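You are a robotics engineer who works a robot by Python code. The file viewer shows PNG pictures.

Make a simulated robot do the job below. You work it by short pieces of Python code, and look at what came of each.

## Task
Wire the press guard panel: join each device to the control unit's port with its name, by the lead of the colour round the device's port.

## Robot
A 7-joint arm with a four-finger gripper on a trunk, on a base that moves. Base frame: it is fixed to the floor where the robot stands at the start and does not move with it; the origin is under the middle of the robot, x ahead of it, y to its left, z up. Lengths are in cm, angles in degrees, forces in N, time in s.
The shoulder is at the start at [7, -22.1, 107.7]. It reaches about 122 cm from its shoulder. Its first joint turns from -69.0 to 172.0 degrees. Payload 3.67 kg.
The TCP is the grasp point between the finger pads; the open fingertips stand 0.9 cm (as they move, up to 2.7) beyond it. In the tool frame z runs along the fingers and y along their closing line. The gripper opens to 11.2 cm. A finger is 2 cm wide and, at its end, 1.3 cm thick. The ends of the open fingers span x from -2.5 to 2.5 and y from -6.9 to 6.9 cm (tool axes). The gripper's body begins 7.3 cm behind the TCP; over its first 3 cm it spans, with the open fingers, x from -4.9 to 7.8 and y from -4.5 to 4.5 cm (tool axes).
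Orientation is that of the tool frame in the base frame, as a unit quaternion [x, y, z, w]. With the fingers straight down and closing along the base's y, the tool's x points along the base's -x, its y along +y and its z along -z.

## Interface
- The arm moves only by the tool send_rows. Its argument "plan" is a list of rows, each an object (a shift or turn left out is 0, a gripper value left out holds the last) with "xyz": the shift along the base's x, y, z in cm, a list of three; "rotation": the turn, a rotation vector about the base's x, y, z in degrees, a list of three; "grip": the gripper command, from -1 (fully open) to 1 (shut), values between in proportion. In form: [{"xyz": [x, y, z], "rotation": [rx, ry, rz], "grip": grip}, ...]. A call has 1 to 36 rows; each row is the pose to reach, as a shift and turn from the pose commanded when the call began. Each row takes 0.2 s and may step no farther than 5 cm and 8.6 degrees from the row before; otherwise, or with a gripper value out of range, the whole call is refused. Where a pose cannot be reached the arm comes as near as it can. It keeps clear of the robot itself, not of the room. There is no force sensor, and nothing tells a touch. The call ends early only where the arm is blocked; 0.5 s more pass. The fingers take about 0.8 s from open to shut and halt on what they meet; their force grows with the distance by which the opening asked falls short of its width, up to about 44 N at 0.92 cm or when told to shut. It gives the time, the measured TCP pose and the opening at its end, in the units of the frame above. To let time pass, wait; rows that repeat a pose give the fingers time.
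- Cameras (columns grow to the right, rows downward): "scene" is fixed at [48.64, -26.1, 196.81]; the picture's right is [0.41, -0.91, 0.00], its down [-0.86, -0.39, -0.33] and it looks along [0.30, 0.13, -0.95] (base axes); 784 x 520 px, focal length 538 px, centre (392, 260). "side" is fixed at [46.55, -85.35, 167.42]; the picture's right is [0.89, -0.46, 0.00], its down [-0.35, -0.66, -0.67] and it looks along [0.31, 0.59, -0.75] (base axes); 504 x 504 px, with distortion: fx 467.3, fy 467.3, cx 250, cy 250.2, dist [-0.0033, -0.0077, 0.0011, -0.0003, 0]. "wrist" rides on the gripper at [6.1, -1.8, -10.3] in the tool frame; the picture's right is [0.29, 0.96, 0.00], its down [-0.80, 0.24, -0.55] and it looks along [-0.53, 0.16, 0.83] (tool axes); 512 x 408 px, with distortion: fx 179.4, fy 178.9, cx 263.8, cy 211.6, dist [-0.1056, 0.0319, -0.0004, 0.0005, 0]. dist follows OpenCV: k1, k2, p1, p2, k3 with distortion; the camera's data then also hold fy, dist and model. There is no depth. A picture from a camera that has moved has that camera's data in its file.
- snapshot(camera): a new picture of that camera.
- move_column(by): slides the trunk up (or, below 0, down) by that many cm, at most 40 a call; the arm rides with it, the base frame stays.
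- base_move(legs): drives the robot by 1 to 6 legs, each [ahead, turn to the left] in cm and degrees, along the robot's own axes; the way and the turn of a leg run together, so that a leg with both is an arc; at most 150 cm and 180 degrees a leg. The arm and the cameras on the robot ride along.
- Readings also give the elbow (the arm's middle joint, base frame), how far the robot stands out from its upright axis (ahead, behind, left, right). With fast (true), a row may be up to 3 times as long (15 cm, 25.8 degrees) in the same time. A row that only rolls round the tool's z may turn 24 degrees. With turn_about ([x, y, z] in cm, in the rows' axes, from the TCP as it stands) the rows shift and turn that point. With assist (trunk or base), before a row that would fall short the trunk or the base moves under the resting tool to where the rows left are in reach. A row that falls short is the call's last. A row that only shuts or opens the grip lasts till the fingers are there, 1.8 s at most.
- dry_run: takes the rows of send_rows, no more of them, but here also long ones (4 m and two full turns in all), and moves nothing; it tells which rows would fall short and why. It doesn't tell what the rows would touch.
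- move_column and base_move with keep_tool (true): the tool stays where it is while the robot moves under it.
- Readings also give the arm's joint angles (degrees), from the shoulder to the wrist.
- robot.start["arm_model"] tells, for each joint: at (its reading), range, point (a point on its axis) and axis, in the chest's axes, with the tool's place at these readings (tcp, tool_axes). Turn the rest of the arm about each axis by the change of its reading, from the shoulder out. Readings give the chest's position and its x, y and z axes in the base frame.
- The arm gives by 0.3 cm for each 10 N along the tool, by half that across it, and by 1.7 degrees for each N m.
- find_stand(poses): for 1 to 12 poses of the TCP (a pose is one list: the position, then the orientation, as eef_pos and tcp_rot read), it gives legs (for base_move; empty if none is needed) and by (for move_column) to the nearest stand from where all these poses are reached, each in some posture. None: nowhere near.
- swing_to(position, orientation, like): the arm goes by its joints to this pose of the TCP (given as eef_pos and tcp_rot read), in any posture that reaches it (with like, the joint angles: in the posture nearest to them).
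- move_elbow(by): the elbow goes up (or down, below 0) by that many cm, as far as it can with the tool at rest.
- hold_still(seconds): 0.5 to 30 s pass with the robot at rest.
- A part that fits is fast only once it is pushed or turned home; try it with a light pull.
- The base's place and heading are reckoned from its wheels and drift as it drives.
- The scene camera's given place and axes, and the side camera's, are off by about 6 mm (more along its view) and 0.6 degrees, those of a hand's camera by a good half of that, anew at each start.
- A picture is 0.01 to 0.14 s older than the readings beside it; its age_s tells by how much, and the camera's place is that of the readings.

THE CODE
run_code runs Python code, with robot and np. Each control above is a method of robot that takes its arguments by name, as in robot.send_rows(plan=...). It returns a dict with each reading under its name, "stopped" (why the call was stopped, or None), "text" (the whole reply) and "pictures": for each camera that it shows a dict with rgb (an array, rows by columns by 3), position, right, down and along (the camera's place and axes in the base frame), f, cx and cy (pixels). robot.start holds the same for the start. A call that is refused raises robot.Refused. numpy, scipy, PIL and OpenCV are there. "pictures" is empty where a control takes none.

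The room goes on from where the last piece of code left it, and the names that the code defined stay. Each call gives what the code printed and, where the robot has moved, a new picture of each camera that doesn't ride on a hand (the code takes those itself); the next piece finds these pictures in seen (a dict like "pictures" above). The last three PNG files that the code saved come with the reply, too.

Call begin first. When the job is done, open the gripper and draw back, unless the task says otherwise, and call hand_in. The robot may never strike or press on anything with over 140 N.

Request:
begin()

```text
The code runs in /workdir/runs/start0.
t: 0.0
eef_pos: [47.53, -55.87, 119.46]
tcp_rot: [0.001, 1.0, 0.0, 0.0]
grip_width: 11.22
joint angles: [169.6, -4.1, -47.4, 111.1, 11.5, -65.3, -51.5]
elbow: [18.86, -21.01, 158.65]
trunk travel left (down, up): [-52.5, 31.5]
robot x, y, heading: [-0.25, -0.43, 0.1]
stands out: [54.0, 28.0, 30.0, 63.8]
chest position: [-0.04, 0.01, 107.66]
chest axes: [[1.0, 0.0, -0.0001], [0.0, 1.0, 0.0004], [0.0001, -0.0004, 1.0]]
at 0 s; pictures: scene, side
```

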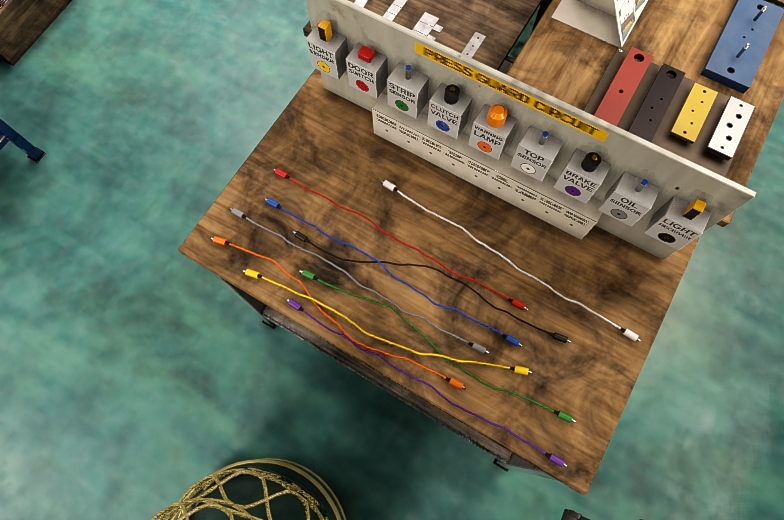

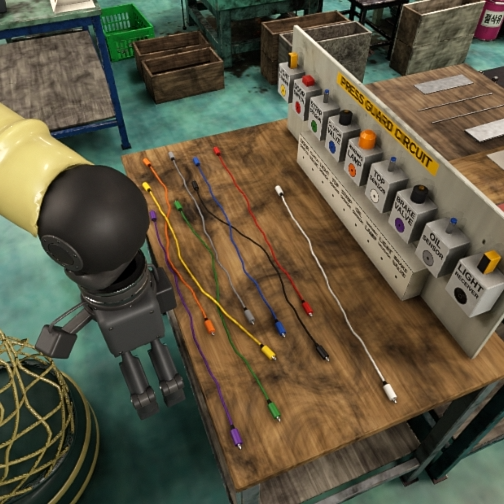

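```python
import numpy as np, cv2
from PIL import Image
print({k:v for k,v in robot.start.items() if k not in('pictures',)})
for k,p in robot.start['pictures'].items():
    print(k,{a:b for a,b in p.items() if a!='rgb'})
r=robot.snapshot(camera='wrist')
print({a:b for a,b in r['pictures']['wrist'].items() if a!='rgb'})
Image.fromarray(r['pictures']['wrist']['rgb']).save('w.png')
im=Image.fromarray(robot.start['pictures']['scene']['rgb'])
im.crop((280,0,784,290)).resize((1512,870),Image.LANCZOS).save('s.png')
im=Image.fromarray(robot.start['pictures']['side']['rgb'])
im.crop((250,20,504,370)).resize((1016,1400),Image.LANCZOS).save('d.png')
```

```text
{'stopped': None, 'text': 't: 0.0\neef_pos: [47.53, -55.87, 119.46]\ntcp_rot: [0.001, 1.0, 0.0, 0.0]\ngrip_width: 11.22\njoint angles: [169.6, -4.1, -47.4, 111.1, 11.5, -65.3, -51.5]\nelbow: [18.86, -21.01, 158.65]\ntrunk travel left (down, up): [-52.5, 31.5]\nrobot x, y, heading: [-0.25, -0.43, 0.1]\nstands out: [54.0, 28.0, 30.0, 63.8]\nchest position: [-0.04, 0.01, 107.66]\nchest axes: [[1.0, 0.0, -0.0001], [0.0, 1.0, 0.0004], [0.0001, -0.0004, 1.0]]', 't': 0.0, 'eef_pos': [47.53, -55.87, 119.46], 'tcp_rot': [0.001, 1.0, 0.0, 0.0], 'grip_width': 11.22, 'joint angles': [169.6, -4.1, -47.4, 111.1, 11.5, -65.3, -51.5], 'elbow': [18.86, -21.01, 158.65], 'trunk travel left (down, up)': [-52.5, 31.5], 'robot x, y, heading': [-0.25, -0.43, 0.1], 'stands out': [54.0, 28.0, 30.0, 63.8], 'chest position': [-0.04, 0.01, 107.66], 'chest axes': [[1.0, 0.0, -0.0001], [0.0, 1.0, 0.0004], [0.0001, -0.0004, 1.0]], 'arm_model': {'at': [169.6, -4.14, -47.41, 111.06, 11.5, -65.3, -51.51], 'range': [[-66.0, 170.0], [-23.0, 147.0], [-147.0, 147.0], [2.0, 144.0], [-164.0, 164.0], [-115.0, 115.0], [-172.0, 172.0]], 'point': [[6.99, -13.57, 0.01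], [6.99, -22.11, 0.02], [9.8, -20.97, 15.32], [18.82, -21.02, 50.77], [29.0, -32.66, 47.62], [47.46, -55.88, 33.99], [47.46, -55.88, 28.49]], 'axis': [[0.0, -1.0, 0.0004], [0.9836, -0.0001, -0.1805], [0.18, 0.0726, 0.981], [0.7153, 0.6749, -0.1812], [0.5655, -0.7114, -0.4174], [-0.7828, -0.6223, 0.0001], [0.0002, -0.0004, -1.0]], 'slides': [False, False, False, False, False, False, False], 'tcp': [47.47, -55.89, 11.84], 'tool_axes': [[-1.0, 0.0001, -0.0002], [0.0001, 1.0, -0.0004], [0.0002, -0.0004, -1.0]]}}
scene {'position': array([ 48.64, -26.1 , 196.81]), 'right': array([ 0.4099, -0.9121,  0.    ]), 'down': array([-0.8625, -0.3876, -0.3254]), 'along': array([ 0.2968,  0.1334, -0.9456]), 'f': 538.3, 'cx': 392.0, 'cy': 260.0, 'age_s': 0.029}
wrist {'position': array([ 41.33, -57.79, 129.6 ]), 'right': array([-0.2873,  0.9578,  0.0019]), 'down': array([0.7976, 0.2381, 0.5542]), 'along': array([ 0.5303,  0.1607, -0.8324]), 'f': 179.4, 'cx': 263.8, 'cy': 211.6, 'fy': 178.9, 'dist': array([-0.1056,  0.0319, -0.0004,  0.0005,  0.    ]), 'model': 'radial', 'age_s': 0.028}
side {'position': array([ 46.55, -85.35, 167.42]), 'right': array([ 0.886 , -0.4637,  0.    ]), 'down': array([-0.3463, -0.6617, -0.665 ]), 'along': array([ 0.3083,  0.5892, -0.7469]), 'f': 467.3, 'cx': 250.0, 'cy': 250.2, 'fy': 467.3, 'dist': array([-0.0033, -0.0077,  0.0011, -0.0003,  0.    ]), 'model': 'radial', 'age_s': 0.032}
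{'position': array([ 41.33, -57.79, 129.6 ]), 'right': array([-0.2873,  0.9578,  0.0019]), 'down': array([0.7976, 0.2381, 0.5542]), 'along': array([ 0.5303,  0.1607, -0.8324]), 'f': 179.4, 'cx': 263.8, 'cy': 211.6, 'fy': 178.9, 'dist': array([-0.1056,  0.0319, -0.0004,  0.0005,  0.    ]), 'model': 'radial', 'age_s': 0.028}
at 0 s; pictures: w.png, s.png, d.png
```

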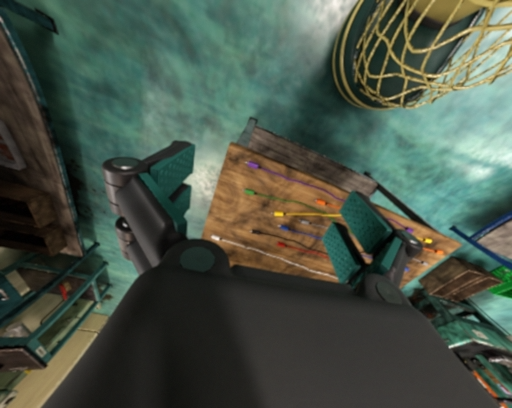

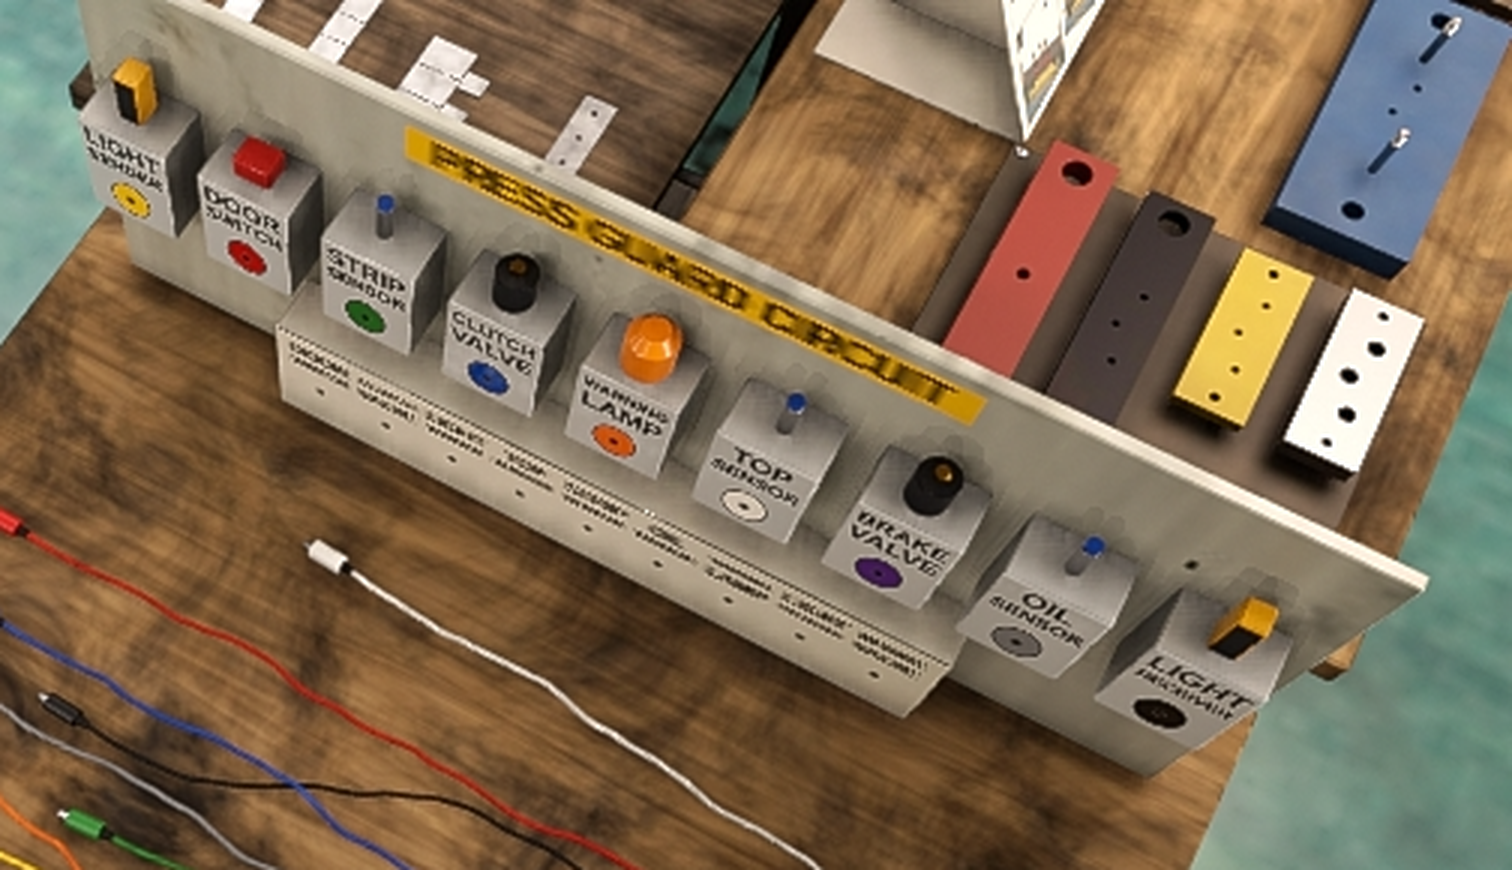

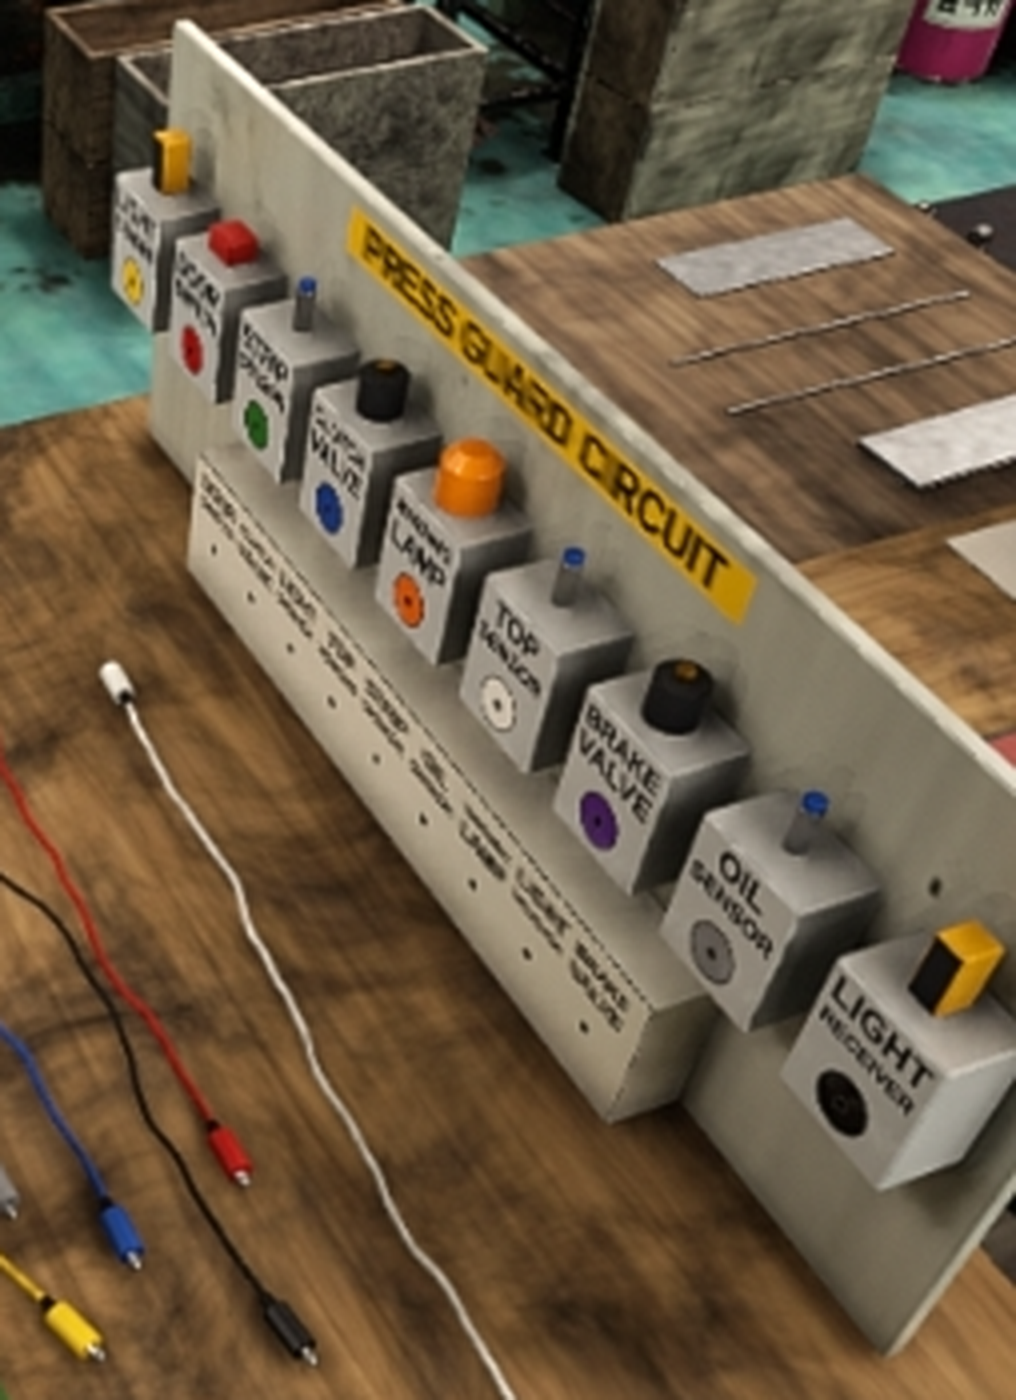

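```python
from scipy.spatial.transform import Rotation as Rot
from scipy.optimize import least_squares
np.set_printoptions(precision=3,suppress=True,linewidth=160)
def KD(c):
    K=np.array([[c['f'],0,c['cx']],[0,c.get('fy',c['f']),c['cy']],[0,0,1.]])
    D=np.array(c.get('dist',np.zeros(5)),float)
    return K,D
def camR(c):
    M=np.array([c['right'],c['down'],c['along']],float)
    u,s,vt=np.linalg.svd(M); return u@vt
def proj(c,P):
    P=np.atleast_2d(np.array(P,float)); K,D=KD(c)
    X=(P-c['position'])@camR(c).T
    x=X[:,0]/X[:,2];y=X[:,1]/X[:,2];r2=x*x+y*y
    k=1+D[0]*r2+D[1]*r2**2+D[4]*r2**3
    xd=x*k+2*D[2]*x*y+D[3]*(r2+2*x*x); yd=y*k+D[2]*(r2+2*y*y)+2*D[3]*x*y
    return np.stack([K[0,0]*xd+K[0,2],K[1,1]*yd+K[1,2]],1)
def ray(c,uv):
    K,D=KD(c)
    p=cv2.undistortPointsIter(np.array(uv,float).reshape(-1,1,2),K,D,None,None,(cv2.TERM_CRITERIA_COUNT|cv2.TERM_CRITERIA_EPS,100,1e-9)).reshape(-1,2)
    d=np.c_[p,np.ones(len(p))]@camR(c)
    return d/np.linalg.norm(d,axis=1)[:,None]
def tri(obs):
    A=np.zeros((3,3));b=np.zeros(3)
    for c,uv in obs:
        d=ray(c,uv)[0];M=np.eye(3)-np.outer(d,d);A+=M;b+=M@c['position']
    P=np.linalg.solve(A,b)
    return P,[float(np.round(np.linalg.norm(proj(c,P)[0]-uv),2)) for c,uv in obs]
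def onz(c,uv,z):
    d=ray(c,uv);t=(z-c['position'][2])/d[:,2]
    return c['position']+d*t[:,None]
SC=robot.start['pictures']['scene'];SD=robot.start['pictures']['side']
sdev=[(130,200),(247,257),(366,317),(489,377),(614,441),(744,506),(878,572),(1016,642),(1160,713)]
ddev=[(133,282),(192,349),(257,425),(329,509),(408,600),(498,705),(598,821),(712,952),(842,1101)]
sctl=[(320,392),(386,425),(452,459),(519,493),(588,528),(657,564),(728,600),(800,637),(873,674)]
dctl=[(214,549),(251,597),(290,648),(332,702),(376,759),(423,820),(473,884),(527,954),(584,1027)]
fs=lambda p:np.array([280+(p[0]+.5)/3-.5,(p[1]+.5)/3-.5]); fd=lambda p:np.array([250+(p[0]+.5)/4-.5,20+(p[1]+.5)/4-.5])
for a,b in zip(sdev+sctl,ddev+dctl): print(tri([(SC,fs(a)),(SD,fd(b))]))
print('plugs')
for a,b in [((631,335),(391,393)),((389,186),(279,190)),((565,417),(274,410)),((557,460),(236,438)),((522,371),(268,352)),((281,174),(217,151)),((218,240),(148,163)),((584,493),(233,489)),((179,249),(122,156))]:
    print(tri([(SC,np.array(a,float)),(SD,np.array(b,float))]))
im=Image.fromarray(SC['rgb'])
im.crop((170,140,430,400)).resize((1300,1300),Image.LANCZOS).save('s.png')
im.crop((400,260,660,500)).resize((1300,1200),Image.LANCZOS).save('s2.png')
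```

```text
(array([113.776,  20.554,  97.652]), [4.9, 3.74])
(array([112.543,  10.419,  98.01 ]), [5.02, 3.96])
(array([111.399,   0.471,  98.079]), [4.97, 4.07])
(array([110.341,  -9.436,  98.148]), [5.19, 4.41])
(array([109.075, -19.322,  98.396]), [4.94, 4.36])
(array([108.008, -29.21 ,  98.401]), [4.92, 4.54])
(array([106.878, -39.048,  98.578]), [5.06, 4.88])
(array([105.648, -48.891,  98.831]), [4.83, 4.89])
(array([104.413, -58.696,  99.211]), [4.91, 5.25])
(array([111.81 ,   4.396,  85.281]), [4.42, 3.66])
(array([111.111,  -1.608,  85.422]), [4.55, 3.84])
(array([110.428,  -7.526,  85.468]), [4.54, 3.91])
(array([109.82 , -13.415,  85.466]), [4.51, 3.97])
(array([109.095, -19.392,  85.627]), [4.56, 4.11])
(array([108.415, -25.293,  85.658]), [4.44, 4.1])
(array([107.697, -31.223,  85.846]), [4.44, 4.2])
(array([107.044, -37.153,  85.866]), [4.39, 4.26])
(array([106.345, -43.028,  86.034]), [4.38, 4.36])
plugs
(array([ 89.236, -63.378,  82.66 ]), [3.26, 3.64])
(array([100.442,  -1.508,  81.735]), [3.8, 3.23])
(array([ 67.523, -55.907,  82.802]), [2.5, 2.73])
(array([ 59.034, -57.137,  82.547]), [2.73, 3.02])
(array([ 72.556, -44.787,  82.744]), [2.99, 3.07])
(array([93.048, 23.578, 81.073]), [3.67, 2.87])
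(array([72.567, 29.449, 79.681]), [3.02, 2.33])
(array([ 55.212, -64.198,  81.564]), [4.29, 4.97])
(array([66.811, 36.618, 79.561]), [3.64, 2.74])
at 0 s; pictures: s.png, s2.png
```

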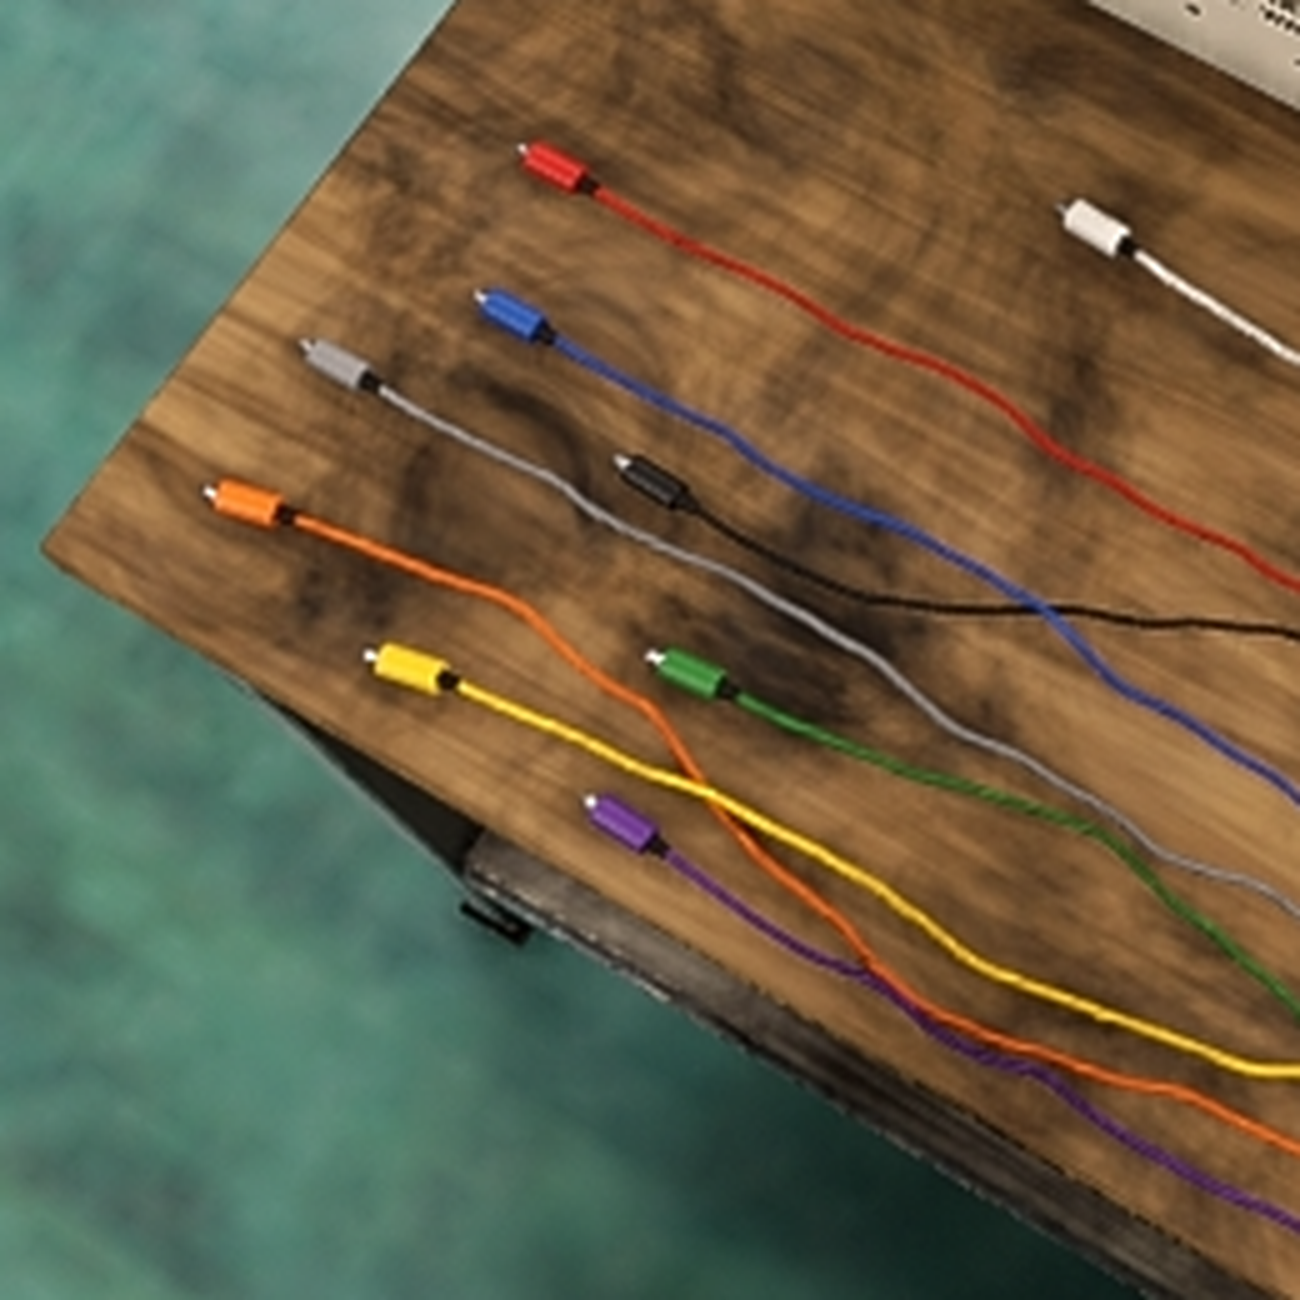

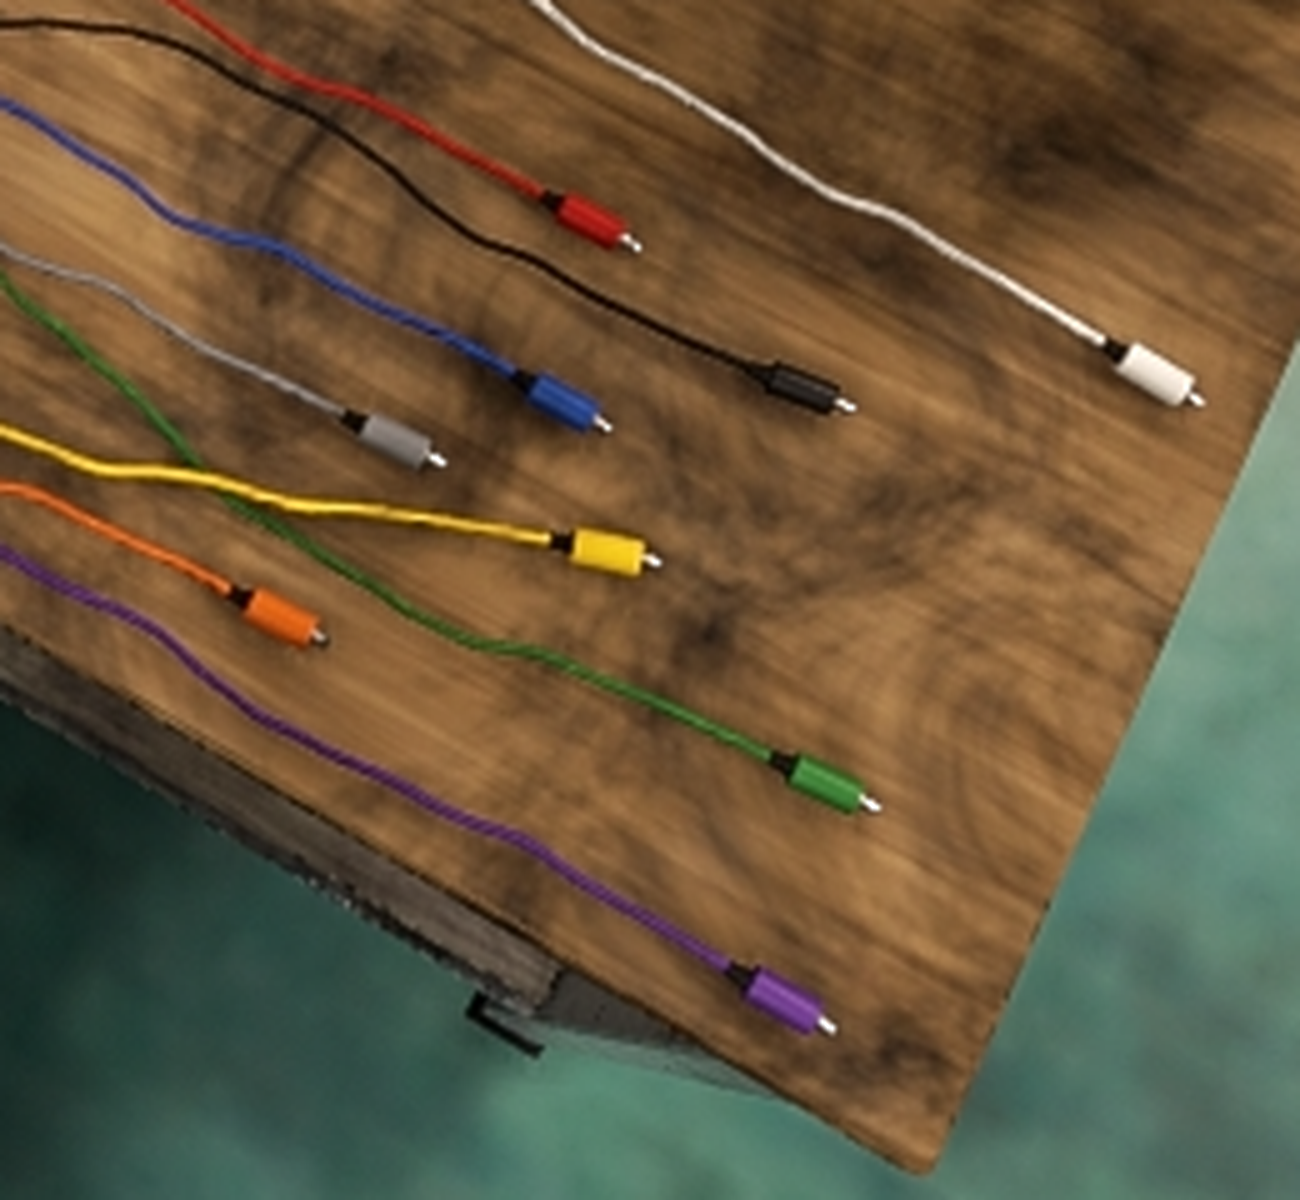

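```python
LAST={'r':robot.start}
def upd(r):
    LAST['r']=r; return r
def pose(r=None):
    r=r or LAST['r']; return np.array(r['eef_pos'],float),Rot.from_quat(r['tcp_rot'])
CMD={'p':pose()[0],'R':pose()[1],'g':-1.0}
def resync():
    CMD['p'],CMD['R']=pose()
def g_of(w): return float(np.clip(1-2*w/11.2,-1,1))
def rows_to(p,R,step=4.0,astep=7.0,g=None,p0=None,R0=None):
    p0=CMD['p'] if p0 is None else p0; R0=CMD['R'] if R0 is None else R0
    d=np.array(p,float)-p0; rv=(R*R0.inv()).as_rotvec()
    n=max(1,int(np.ceil(np.linalg.norm(d)/step-1e-9)),int(np.ceil(np.degrees(np.linalg.norm(rv))/astep-1e-9)))
    return [(p0+d*(i/n),Rot.from_rotvec(rv*i/n)*R0,g) for i in range(1,n+1)]
def mkplan(W):
    pl=[]
    for p,R,g in W:
        row={'xyz':[float(v) for v in (p-CMD['p'])],'rotation':[float(v) for v in np.degrees((R*CMD['R'].inv()).as_rotvec())]}
        if g is not None: row['grip']=float(g)
        pl.append(row)
    return pl
def send(W,**kw):
    r=None
    while W:
        # keep each call's turn under 150 degrees
        n=0
        while n<min(36,len(W)) and (W[n][1]*CMD['R'].inv()).magnitude()<np.radians(150): n+=1
        ch,W=W[:n],W[n:]
        r=upd(robot.send_rows(plan=mkplan(ch),**kw))
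        for _,_,g in ch:
            if g is not None: CMD['g']=g
        if r['stopped']:
            print('STOPPED',r['stopped']); resync(); return r
        CMD['p'],CMD['R']=ch[-1][0].copy(),ch[-1][1]
    return r
def go(p=None,R=None,g=None,step=4.0,astep=7.0):
    p=CMD['p'] if p is None else np.array(p,float); R=CMD['R'] if R is None else R
    return send(rows_to(p,R,step,astep,g))
def grip(g): return send([(CMD['p'].copy(),CMD['R'],g)])
def snap(c='wrist'):
    r=upd(robot.snapshot(camera=c)); p=dict(r['pictures'][c]); p['tp'],p['tR']=pose(r); p['gw']=r['grip_width']; return p
def st():
    r=LAST['r']; p,R=pose()
    print('t',r['t'],'pos',p,'err',p-CMD['p'],'rerr',np.degrees((R*CMD['R'].inv()).as_rotvec()),'w',r['grip_width'],'q',r['joint angles'],'elbow',r['elbow'])
def crop(c,ctr,half,z,name=None,interp=Image.LANCZOS):
    hx,hy=(half,half) if np.isscalar(half) else half
    x0,y0=int(round(ctr[0]-hx)),int(round(ctr[1]-hy))
    im=Image.fromarray(c['rgb']).crop((x0,y0,x0+2*hx,y0+2*hy)).resize((2*hx*z,2*hy*z),interp)
    if name: im.save(name)
    return im
def hcat(ims,name):
    W=sum(i.width for i in ims);H=max(i.height for i in ims);o=Image.new('RGB',(W,H));x=0
    for i in ims:o.paste(i,(x,0));x+=i.width
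    if name:o.save(name)
    return o
def vcat(ims,name):
    H=sum(i.height for i in ims);W=max(i.width for i in ims);o=Image.new('RGB',(W,H));y=0
    for i in ims:o.paste(i,(0,y));y+=i.height
    if name:o.save(name)
    return o
RD=Rot.from_quat([0,1,0,0])
def ori(yaw,tilt=0,roll=0):
    # yaw: heading of the tool's -x; tilt: fingers lean toward that heading
    return Rot.from_euler('z',yaw,degrees=True)*Rot.from_euler('y',-tilt,degrees=True)*Rot.from_euler('x',roll,degrees=True)*RD
r=go([60,-55,130],ori(0),g=g_of(1.8)); st(); print(r['text']); print(r['pictures'].keys())
a=snap('side');w=snap()
crop(a,proj(a,pose()[0]+[0,0,6])[0],110,4,'a.png')
crop(w,(256,204),(256,204),2,'w.png')
```

```text
t 1.5 pos [ 59.94 -55.44 130.04] err [-0.06 -0.44  0.04] rerr [ 0.     0.115 -0.115] w 1.8 q [159.1, -5.8, -49.3, 88.6, 19.6, -82.1, -49.4] elbow [27.89, -19.88, 155.71]
t: 1.5
eef_pos: [59.94, -55.44, 130.04]
tcp_rot: [0.001, 1.0, 0.0, -0.001]
grip_width: 1.8
joint angles: [159.1, -5.8, -49.3, 88.6, 19.6, -82.1, -49.4]
elbow: [27.89, -19.88, 155.71]
joints allow a turn about the tool's z of: [90.0, -140.0]
trunk travel left (down, up): [-52.5, 31.5]
robot x, y, heading: [-0.25, -0.43, 0.1]
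stands out: [65.9, 28.0, 30.0, 61.2]
chest position: [-0.04, 0.01, 107.65]
chest axes: [[1.0, 0.0, -0.0001], [0.0, 1.0, 0.0004], [0.0001, -0.0004, 1.0]]
dict_keys([])
Traceback (most recent call last):
  File "code3", line 67, in <module>
    a=snap('side');w=snap()
  File "code3", line 42, in snap
    r=upd(robot.snapshot(camera=c)); p=dict(r['pictures'][c]); p['tp'],p['tR']=pose(r); p['gw']=r['grip_width']; return p
                                                                               ~~~~^^^
  File "code3", line 6, in pose
    r=r or LAST['r']; return np.array(r['eef_pos'],float),Rot.from_quat(r['tcp_rot'])
                                      ~^^^^^^^^^^^
KeyError: 'eef_pos'
at 2 s; pictures: scene, side
```

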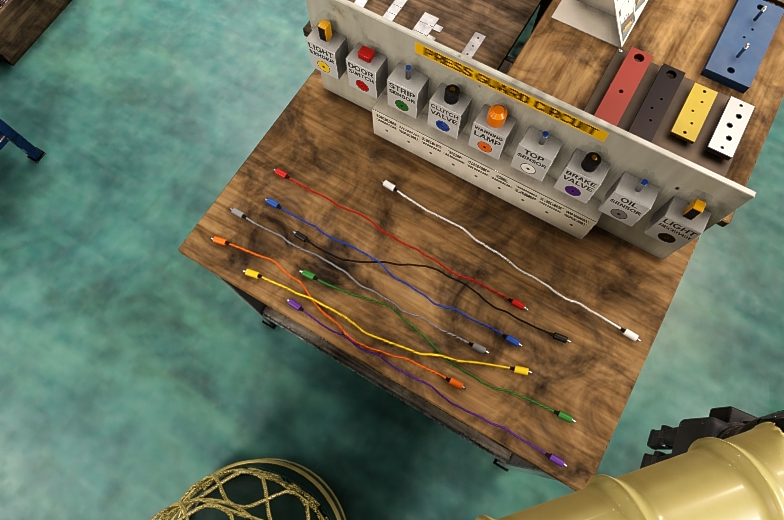

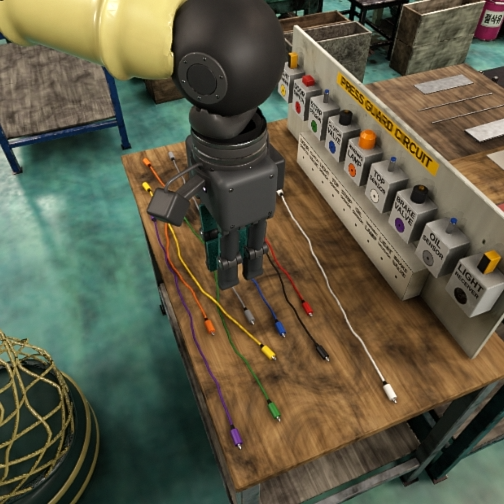

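```python
r=upd(robot.hold_still(seconds=0.5)); st(); print(r.keys())
def snap(c='wrist'):
    r=robot.snapshot(camera=c); p=dict(r['pictures'][c]); p['tp'],p['tR']=pose(); p['gw']=LAST['r']['grip_width']; return p
a=snap('side');w=snap()
print({k:v for k,v in w.items() if k!='rgb'})
crop(a,proj(a,pose()[0]+[0,0,6])[0],110,4,'a.png')
crop(w,(256,204),(256,204),2,'w.png')
```

```text
t 2.0 pos [ 59.93 -55.42 130.05] err [-0.07 -0.42  0.05] rerr [ 0.115 -0.115 -0.115] w 1.8 q [159.1, -5.8, -49.3, 88.7, 19.6, -82.0, -49.4] elbow [27.72, -19.55, 155.37]
dict_keys(['stopped', 'text', 't', 'eef_pos', 'tcp_rot', 'grip_width', 'joint angles', 'elbow', 'trunk travel left (down, up)', 'robot x, y, heading', 'stands out', 'chest position', 'chest axes', 'pictures'])
{'position': array([ 53.67, -57.31, 140.2 ]), 'right': array([-0.289,  0.957,  0.001]), 'down': array([0.797, 0.24 , 0.554]), 'along': array([ 0.53 ,  0.161, -0.833]), 'f': 179.4, 'cx': 263.8, 'cy': 211.6, 'fy': 178.9, 'dist': array([-0.106,  0.032, -0.   ,  0.001,  0.   ]), 'model': 'radial', 'age_s': 0.035, 'tp': array([ 59.93, -55.42, 130.05]), 'tR': Rotation.from_matrix(array([[-1.   ,  0.002,  0.002],
                            [ 0.002,  1.   ,  0.002],
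                            [-0.002,  0.002, -1.   ]])), 'gw': 1.8}
at 2 s; pictures: scene, side, a.png, w.png
```

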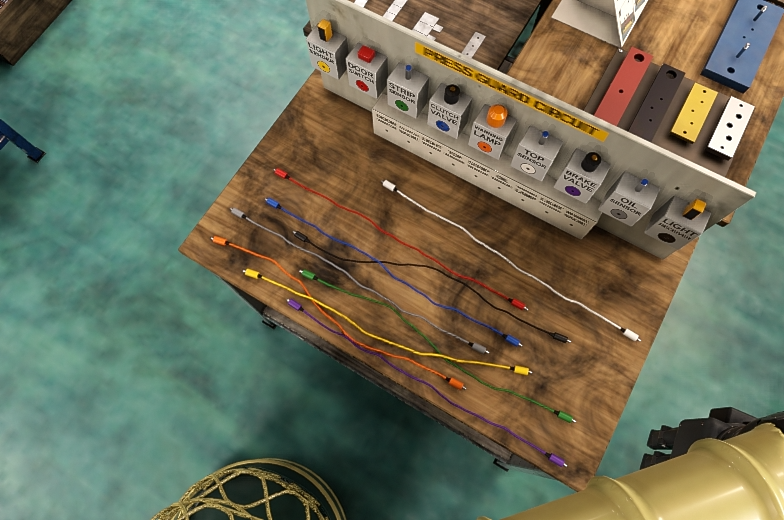

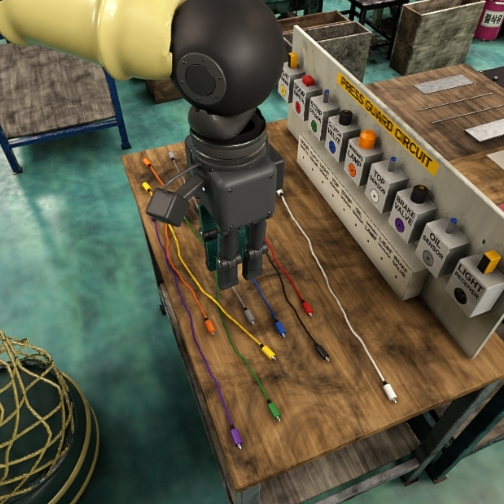

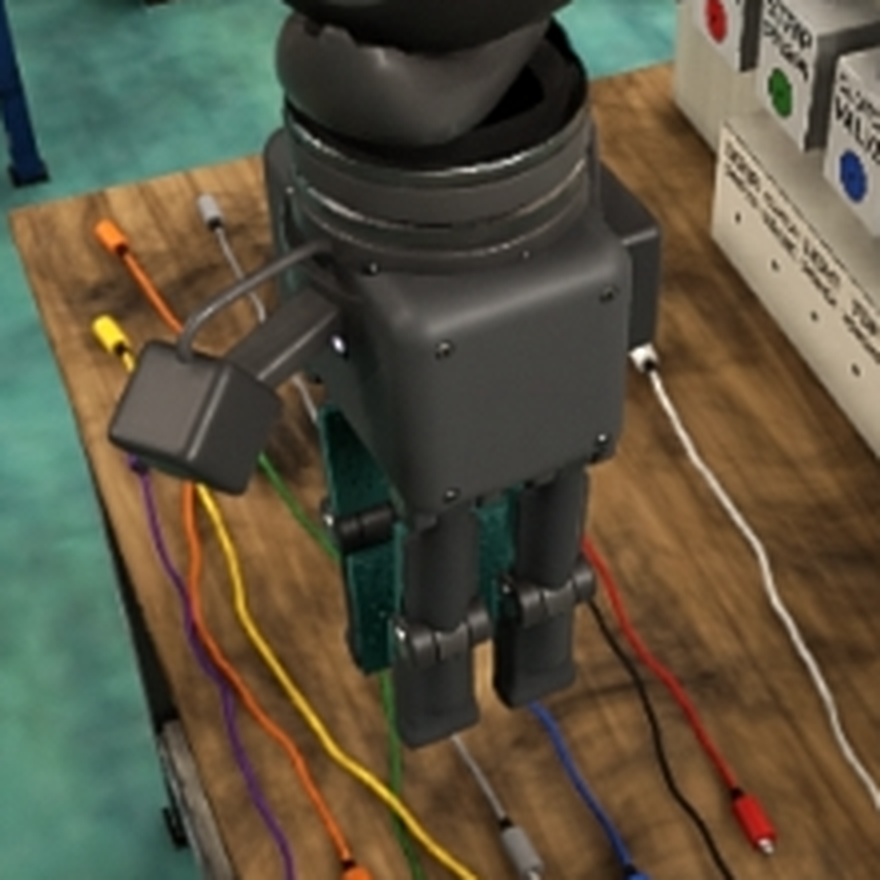

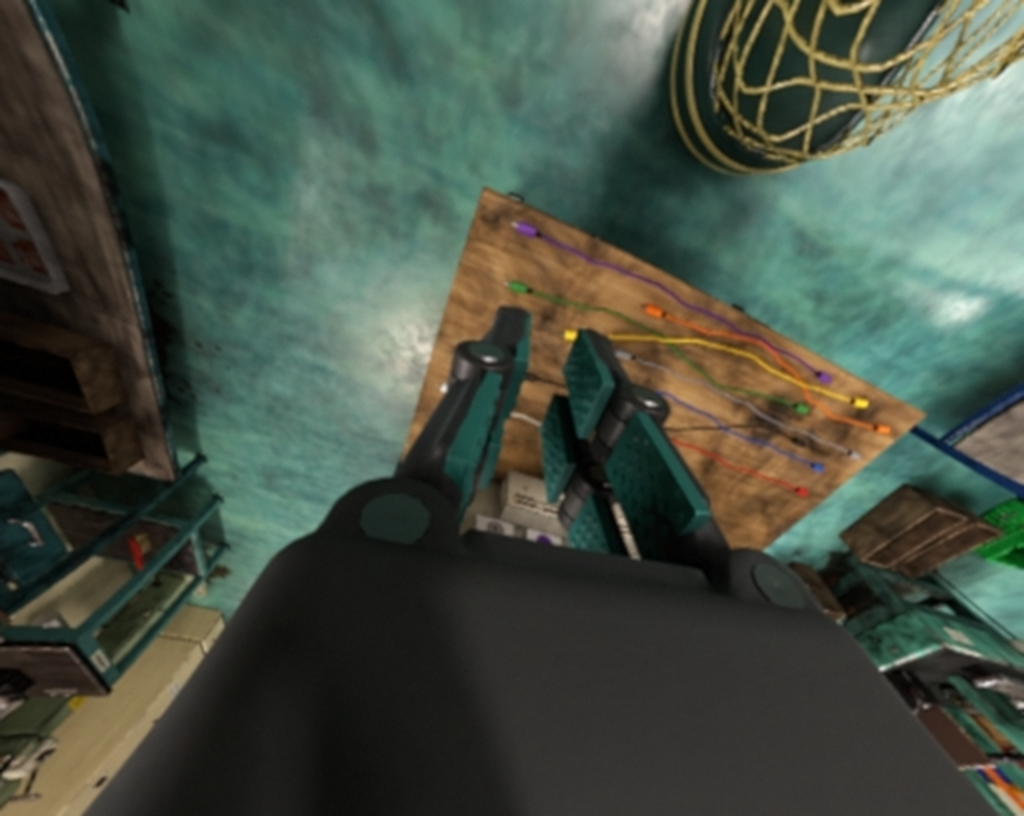

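```python
Mc=camR(SD)
Rt=Rot.from_matrix(np.c_[Mc[1],Mc[2],Mc[0]])
pt=SD['position']+42*Mc[2]+5*Mc[0]
W=rows_to(pt,Rt)
print(robot.dry_run(plan=mkplan(W))['text'])
```

```text
would fall short: row 14 (row 14: the arm would meet the robot's body; short by 0.4 cm and 3.0 degrees; another posture of the arm reaches the last pose; with assist the robot looks for a place from which the rows are in reach)
at 2 s; pictures: scene, side
```

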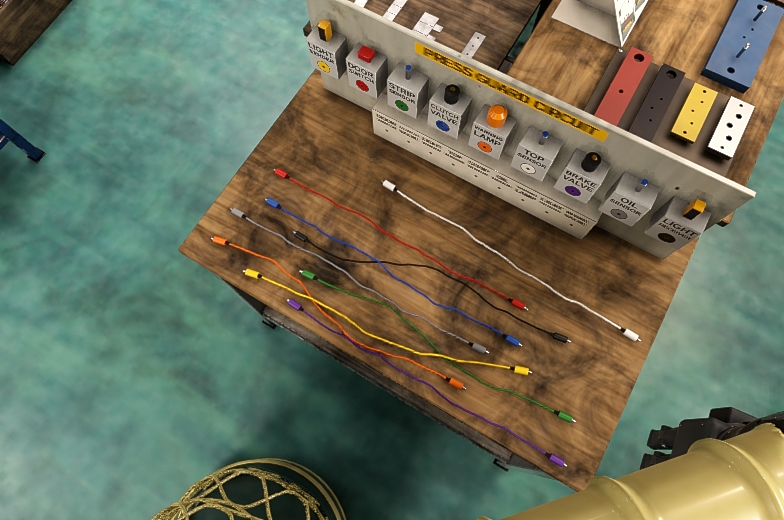

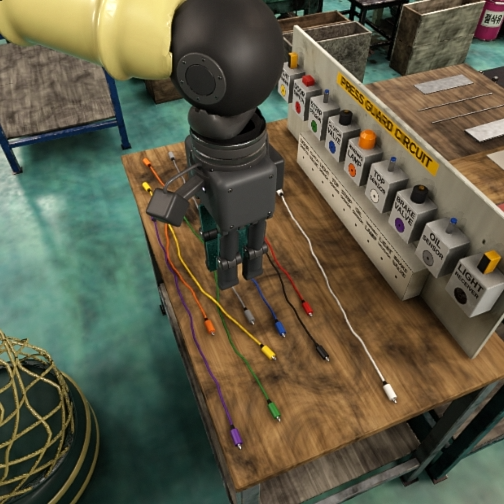

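```python
def sideon(ang,dist=42):
    a=np.radians(ang); z=np.cos(a)*Mc[0]+np.sin(a)*Mc[1]; y=Mc[2]; x=np.cross(y,z)
    return SD['position']+dist*Mc[2]+6*z, Rot.from_matrix(np.c_[x,y,z])
pt,Rt=sideon(25)
W=rows_to(pt,Rt)
t=robot.dry_run(plan=mkplan(W))['text'];print(t)
if 'fall short' not in t or 'no row' in t:
    send(W); st()
    a=snap('side')
    crop(a,proj(a,pose()[0]-8*pose()[1].apply([0,0,1]))[0],190,3,'a.png')
```

```text
would fall short: row 11 (row 11: joint 1 at its end (1 is at the shoulder); short by 1.1 cm and 8.0 degrees; another posture of the arm reaches the last pose; with assist the robot looks for a place from which the rows are in reach)
at 2 s; pictures: scene, side
```

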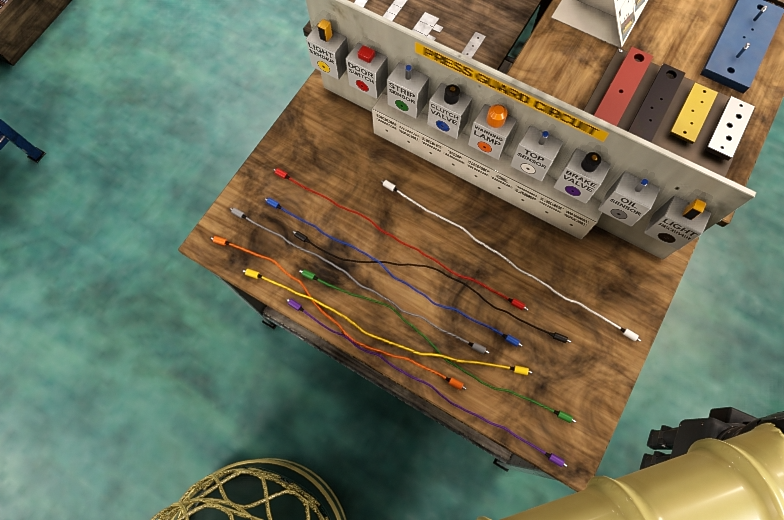

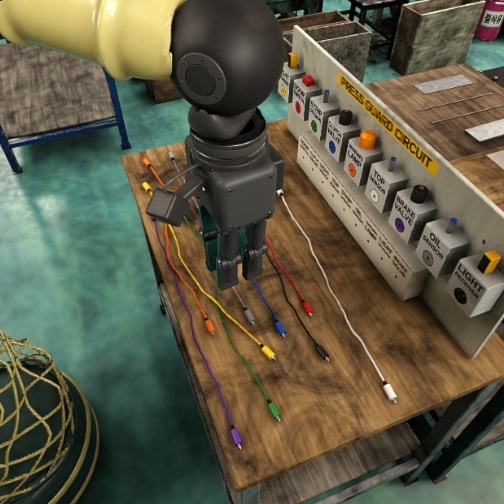

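```python
r=upd(robot.move_column(by=20,keep_tool=True)); print(r['text']); 
for ang in (0,15,30):
    pt,Rt=sideon(ang)
    print(ang,robot.dry_run(plan=mkplan(rows_to(pt,Rt)))['text'])
```

```text
t: 5.6
eef_pos: [59.95, -55.4, 130.01]
tcp_rot: [0.001, 1.0, 0.001, 0.001]
grip_width: 1.8
joint angles: [153.0, -3.8, -45.0, 104.5, 24.7, -60.5, -53.6]
elbow: [33.01, -21.25, 172.76]
trunk travel left (down, up): [-72.5, 11.5]
robot x, y, heading: [-0.25, -0.43, 0.1]
stands out: [66.5, 28.0, 30.0, 62.1]
chest position: [-0.07, -0.13, 127.65]
chest axes: [[1.0, 0.0, -0.0001], [0.0, 1.0, 0.0003], [0.0001, -0.0003, 1.0]]
0 every row is in reach
15 every row is in reach
30 every row is in reach
at 6 s; pictures: scene, side
```

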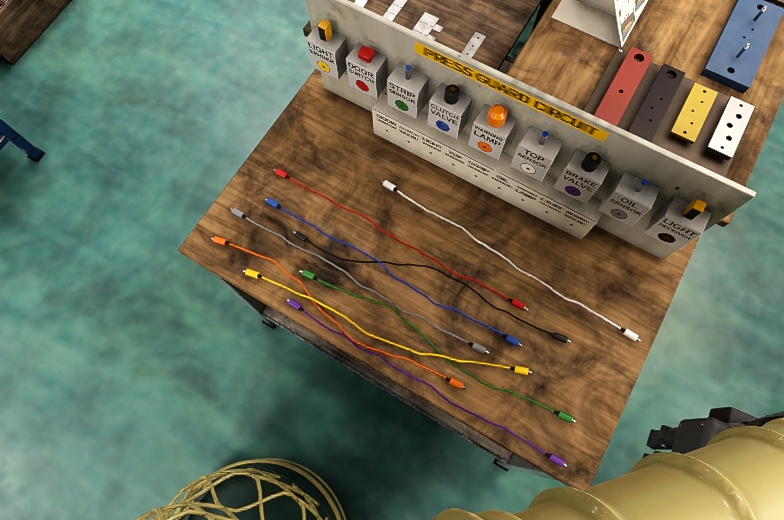

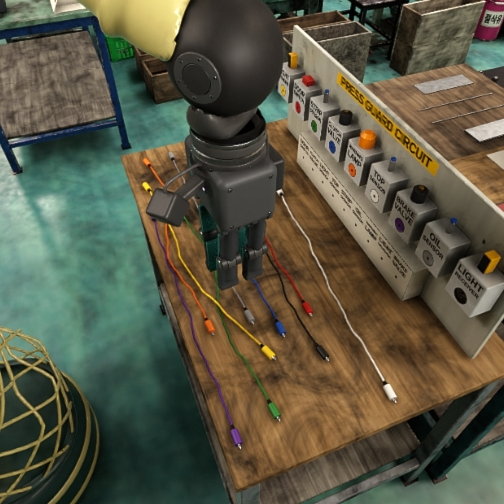

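```python
pt,Rt=sideon(0,42)
go(pt,Rt); st()
a=snap('side'); PROF=a
from PIL import ImageDraw
def overlay(c,ctr,half,z,lines=(),pts=(),name=None):
    hx,hy=(half,half) if np.isscalar(half) else half
    x0,y0=int(round(ctr[0]-hx)),int(round(ctr[1]-hy))
    im=crop(c,ctr,half,z); d=ImageDraw.Draw(im)
    f=lambda uv:((uv[0]-x0+.5)*z-.5,(uv[1]-y0+.5)*z-.5)
    for L,col in lines:
        d.line([f(u) for u in proj(c,L)],fill=col,width=1)
    for P,col in pts:
        for u in proj(c,P):
            x,y=f(u); d.line([x-4,y,x+4,y],fill=col);d.line([x,y-4,x,y+4],fill=col)
    if name: im.save(name)
    return im
p,R=pose()
T=lambda L:p+R.apply(np.array(L,float))
ls=[(T([[x,0,3],[x,0,-30]]),'yellow') for x in (-4.9,-2.5,2.5)]+[(T([[-8,0,z],[8,0,z]]),'cyan') for z in (2.7,0,-7.3,-10.3,-22)]
overlay(a,proj(a,T([0,0,-11]))[0],(220,120),3,ls,name='a.png')
```

```text
t 10.3 pos [ 64.84 -63.8  136.13] err [ 0.024 -0.414  0.078] rerr [-0.188  0.288  0.166] w 1.8 q [131.6, -14.8, -64.2, 128.5, 163.8, -72.0, -172.6] elbow [46.21, -11.69, 160.32]
at 10 s; pictures: scene, side, a.png
```

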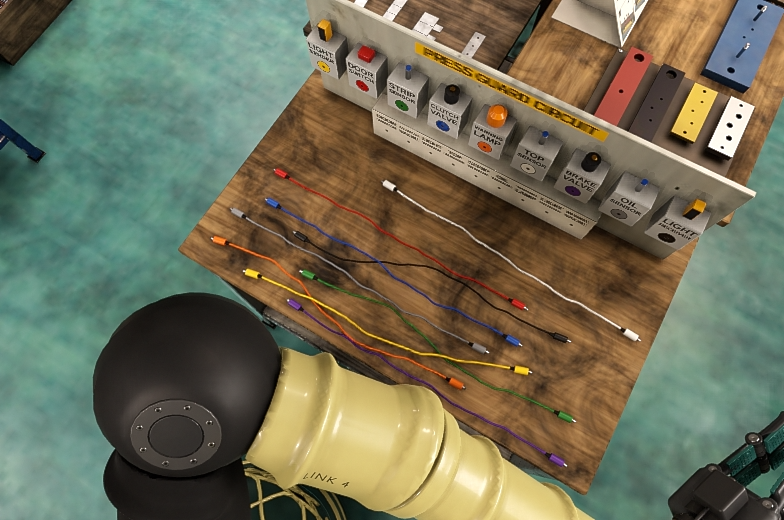

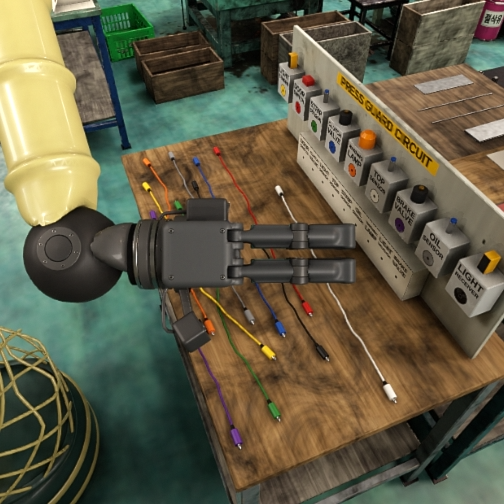

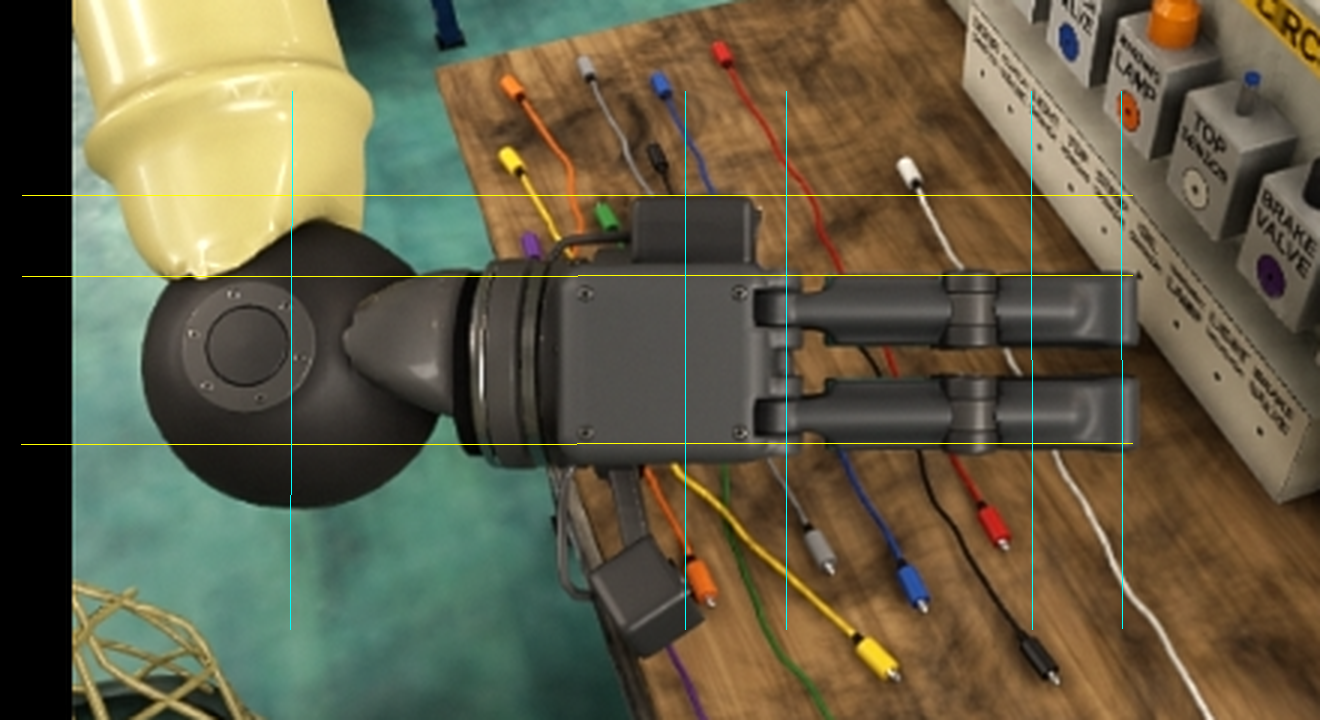

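```python
go([60,-55,130],ori(0)); st()
r=upd(robot.base_move(legs=[[22,0]])); print(r['text'])
```

```text
t 11.7 pos [ 64.26 -62.82 135.37] err [ 4.26 -7.82  5.37] rerr [-49.856 -63.476  14.369] w 1.8 q [135.9, -16.6, -63.2, 128.8, 154.2, -61.6, -168.5] elbow [43.18, -10.37, 162.96]
t: 13.9
eef_pos: [85.87, -62.96, 135.47]
tcp_rot: [-0.114, 0.755, -0.4, 0.508]
grip_width: 1.8
joint angles: [136.0, -16.7, -63.2, 128.9, 154.1, -61.6, -168.4]
elbow: [65.14, -10.23, 163.22]
trunk travel left (down, up): [-72.6, 11.4]
robot x, y, heading: [21.93, 0.21, 0.1]
stands out: [68.1, 28.0, 30.0, 67.0]
chest position: [21.8, -0.08, 127.8]
chest axes: [[1.0, -0.0024, 0.0003], [0.0024, 1.0, 0.0002], [-0.0003, -0.0002, 1.0]]
at 14 s; pictures: scene, side
```

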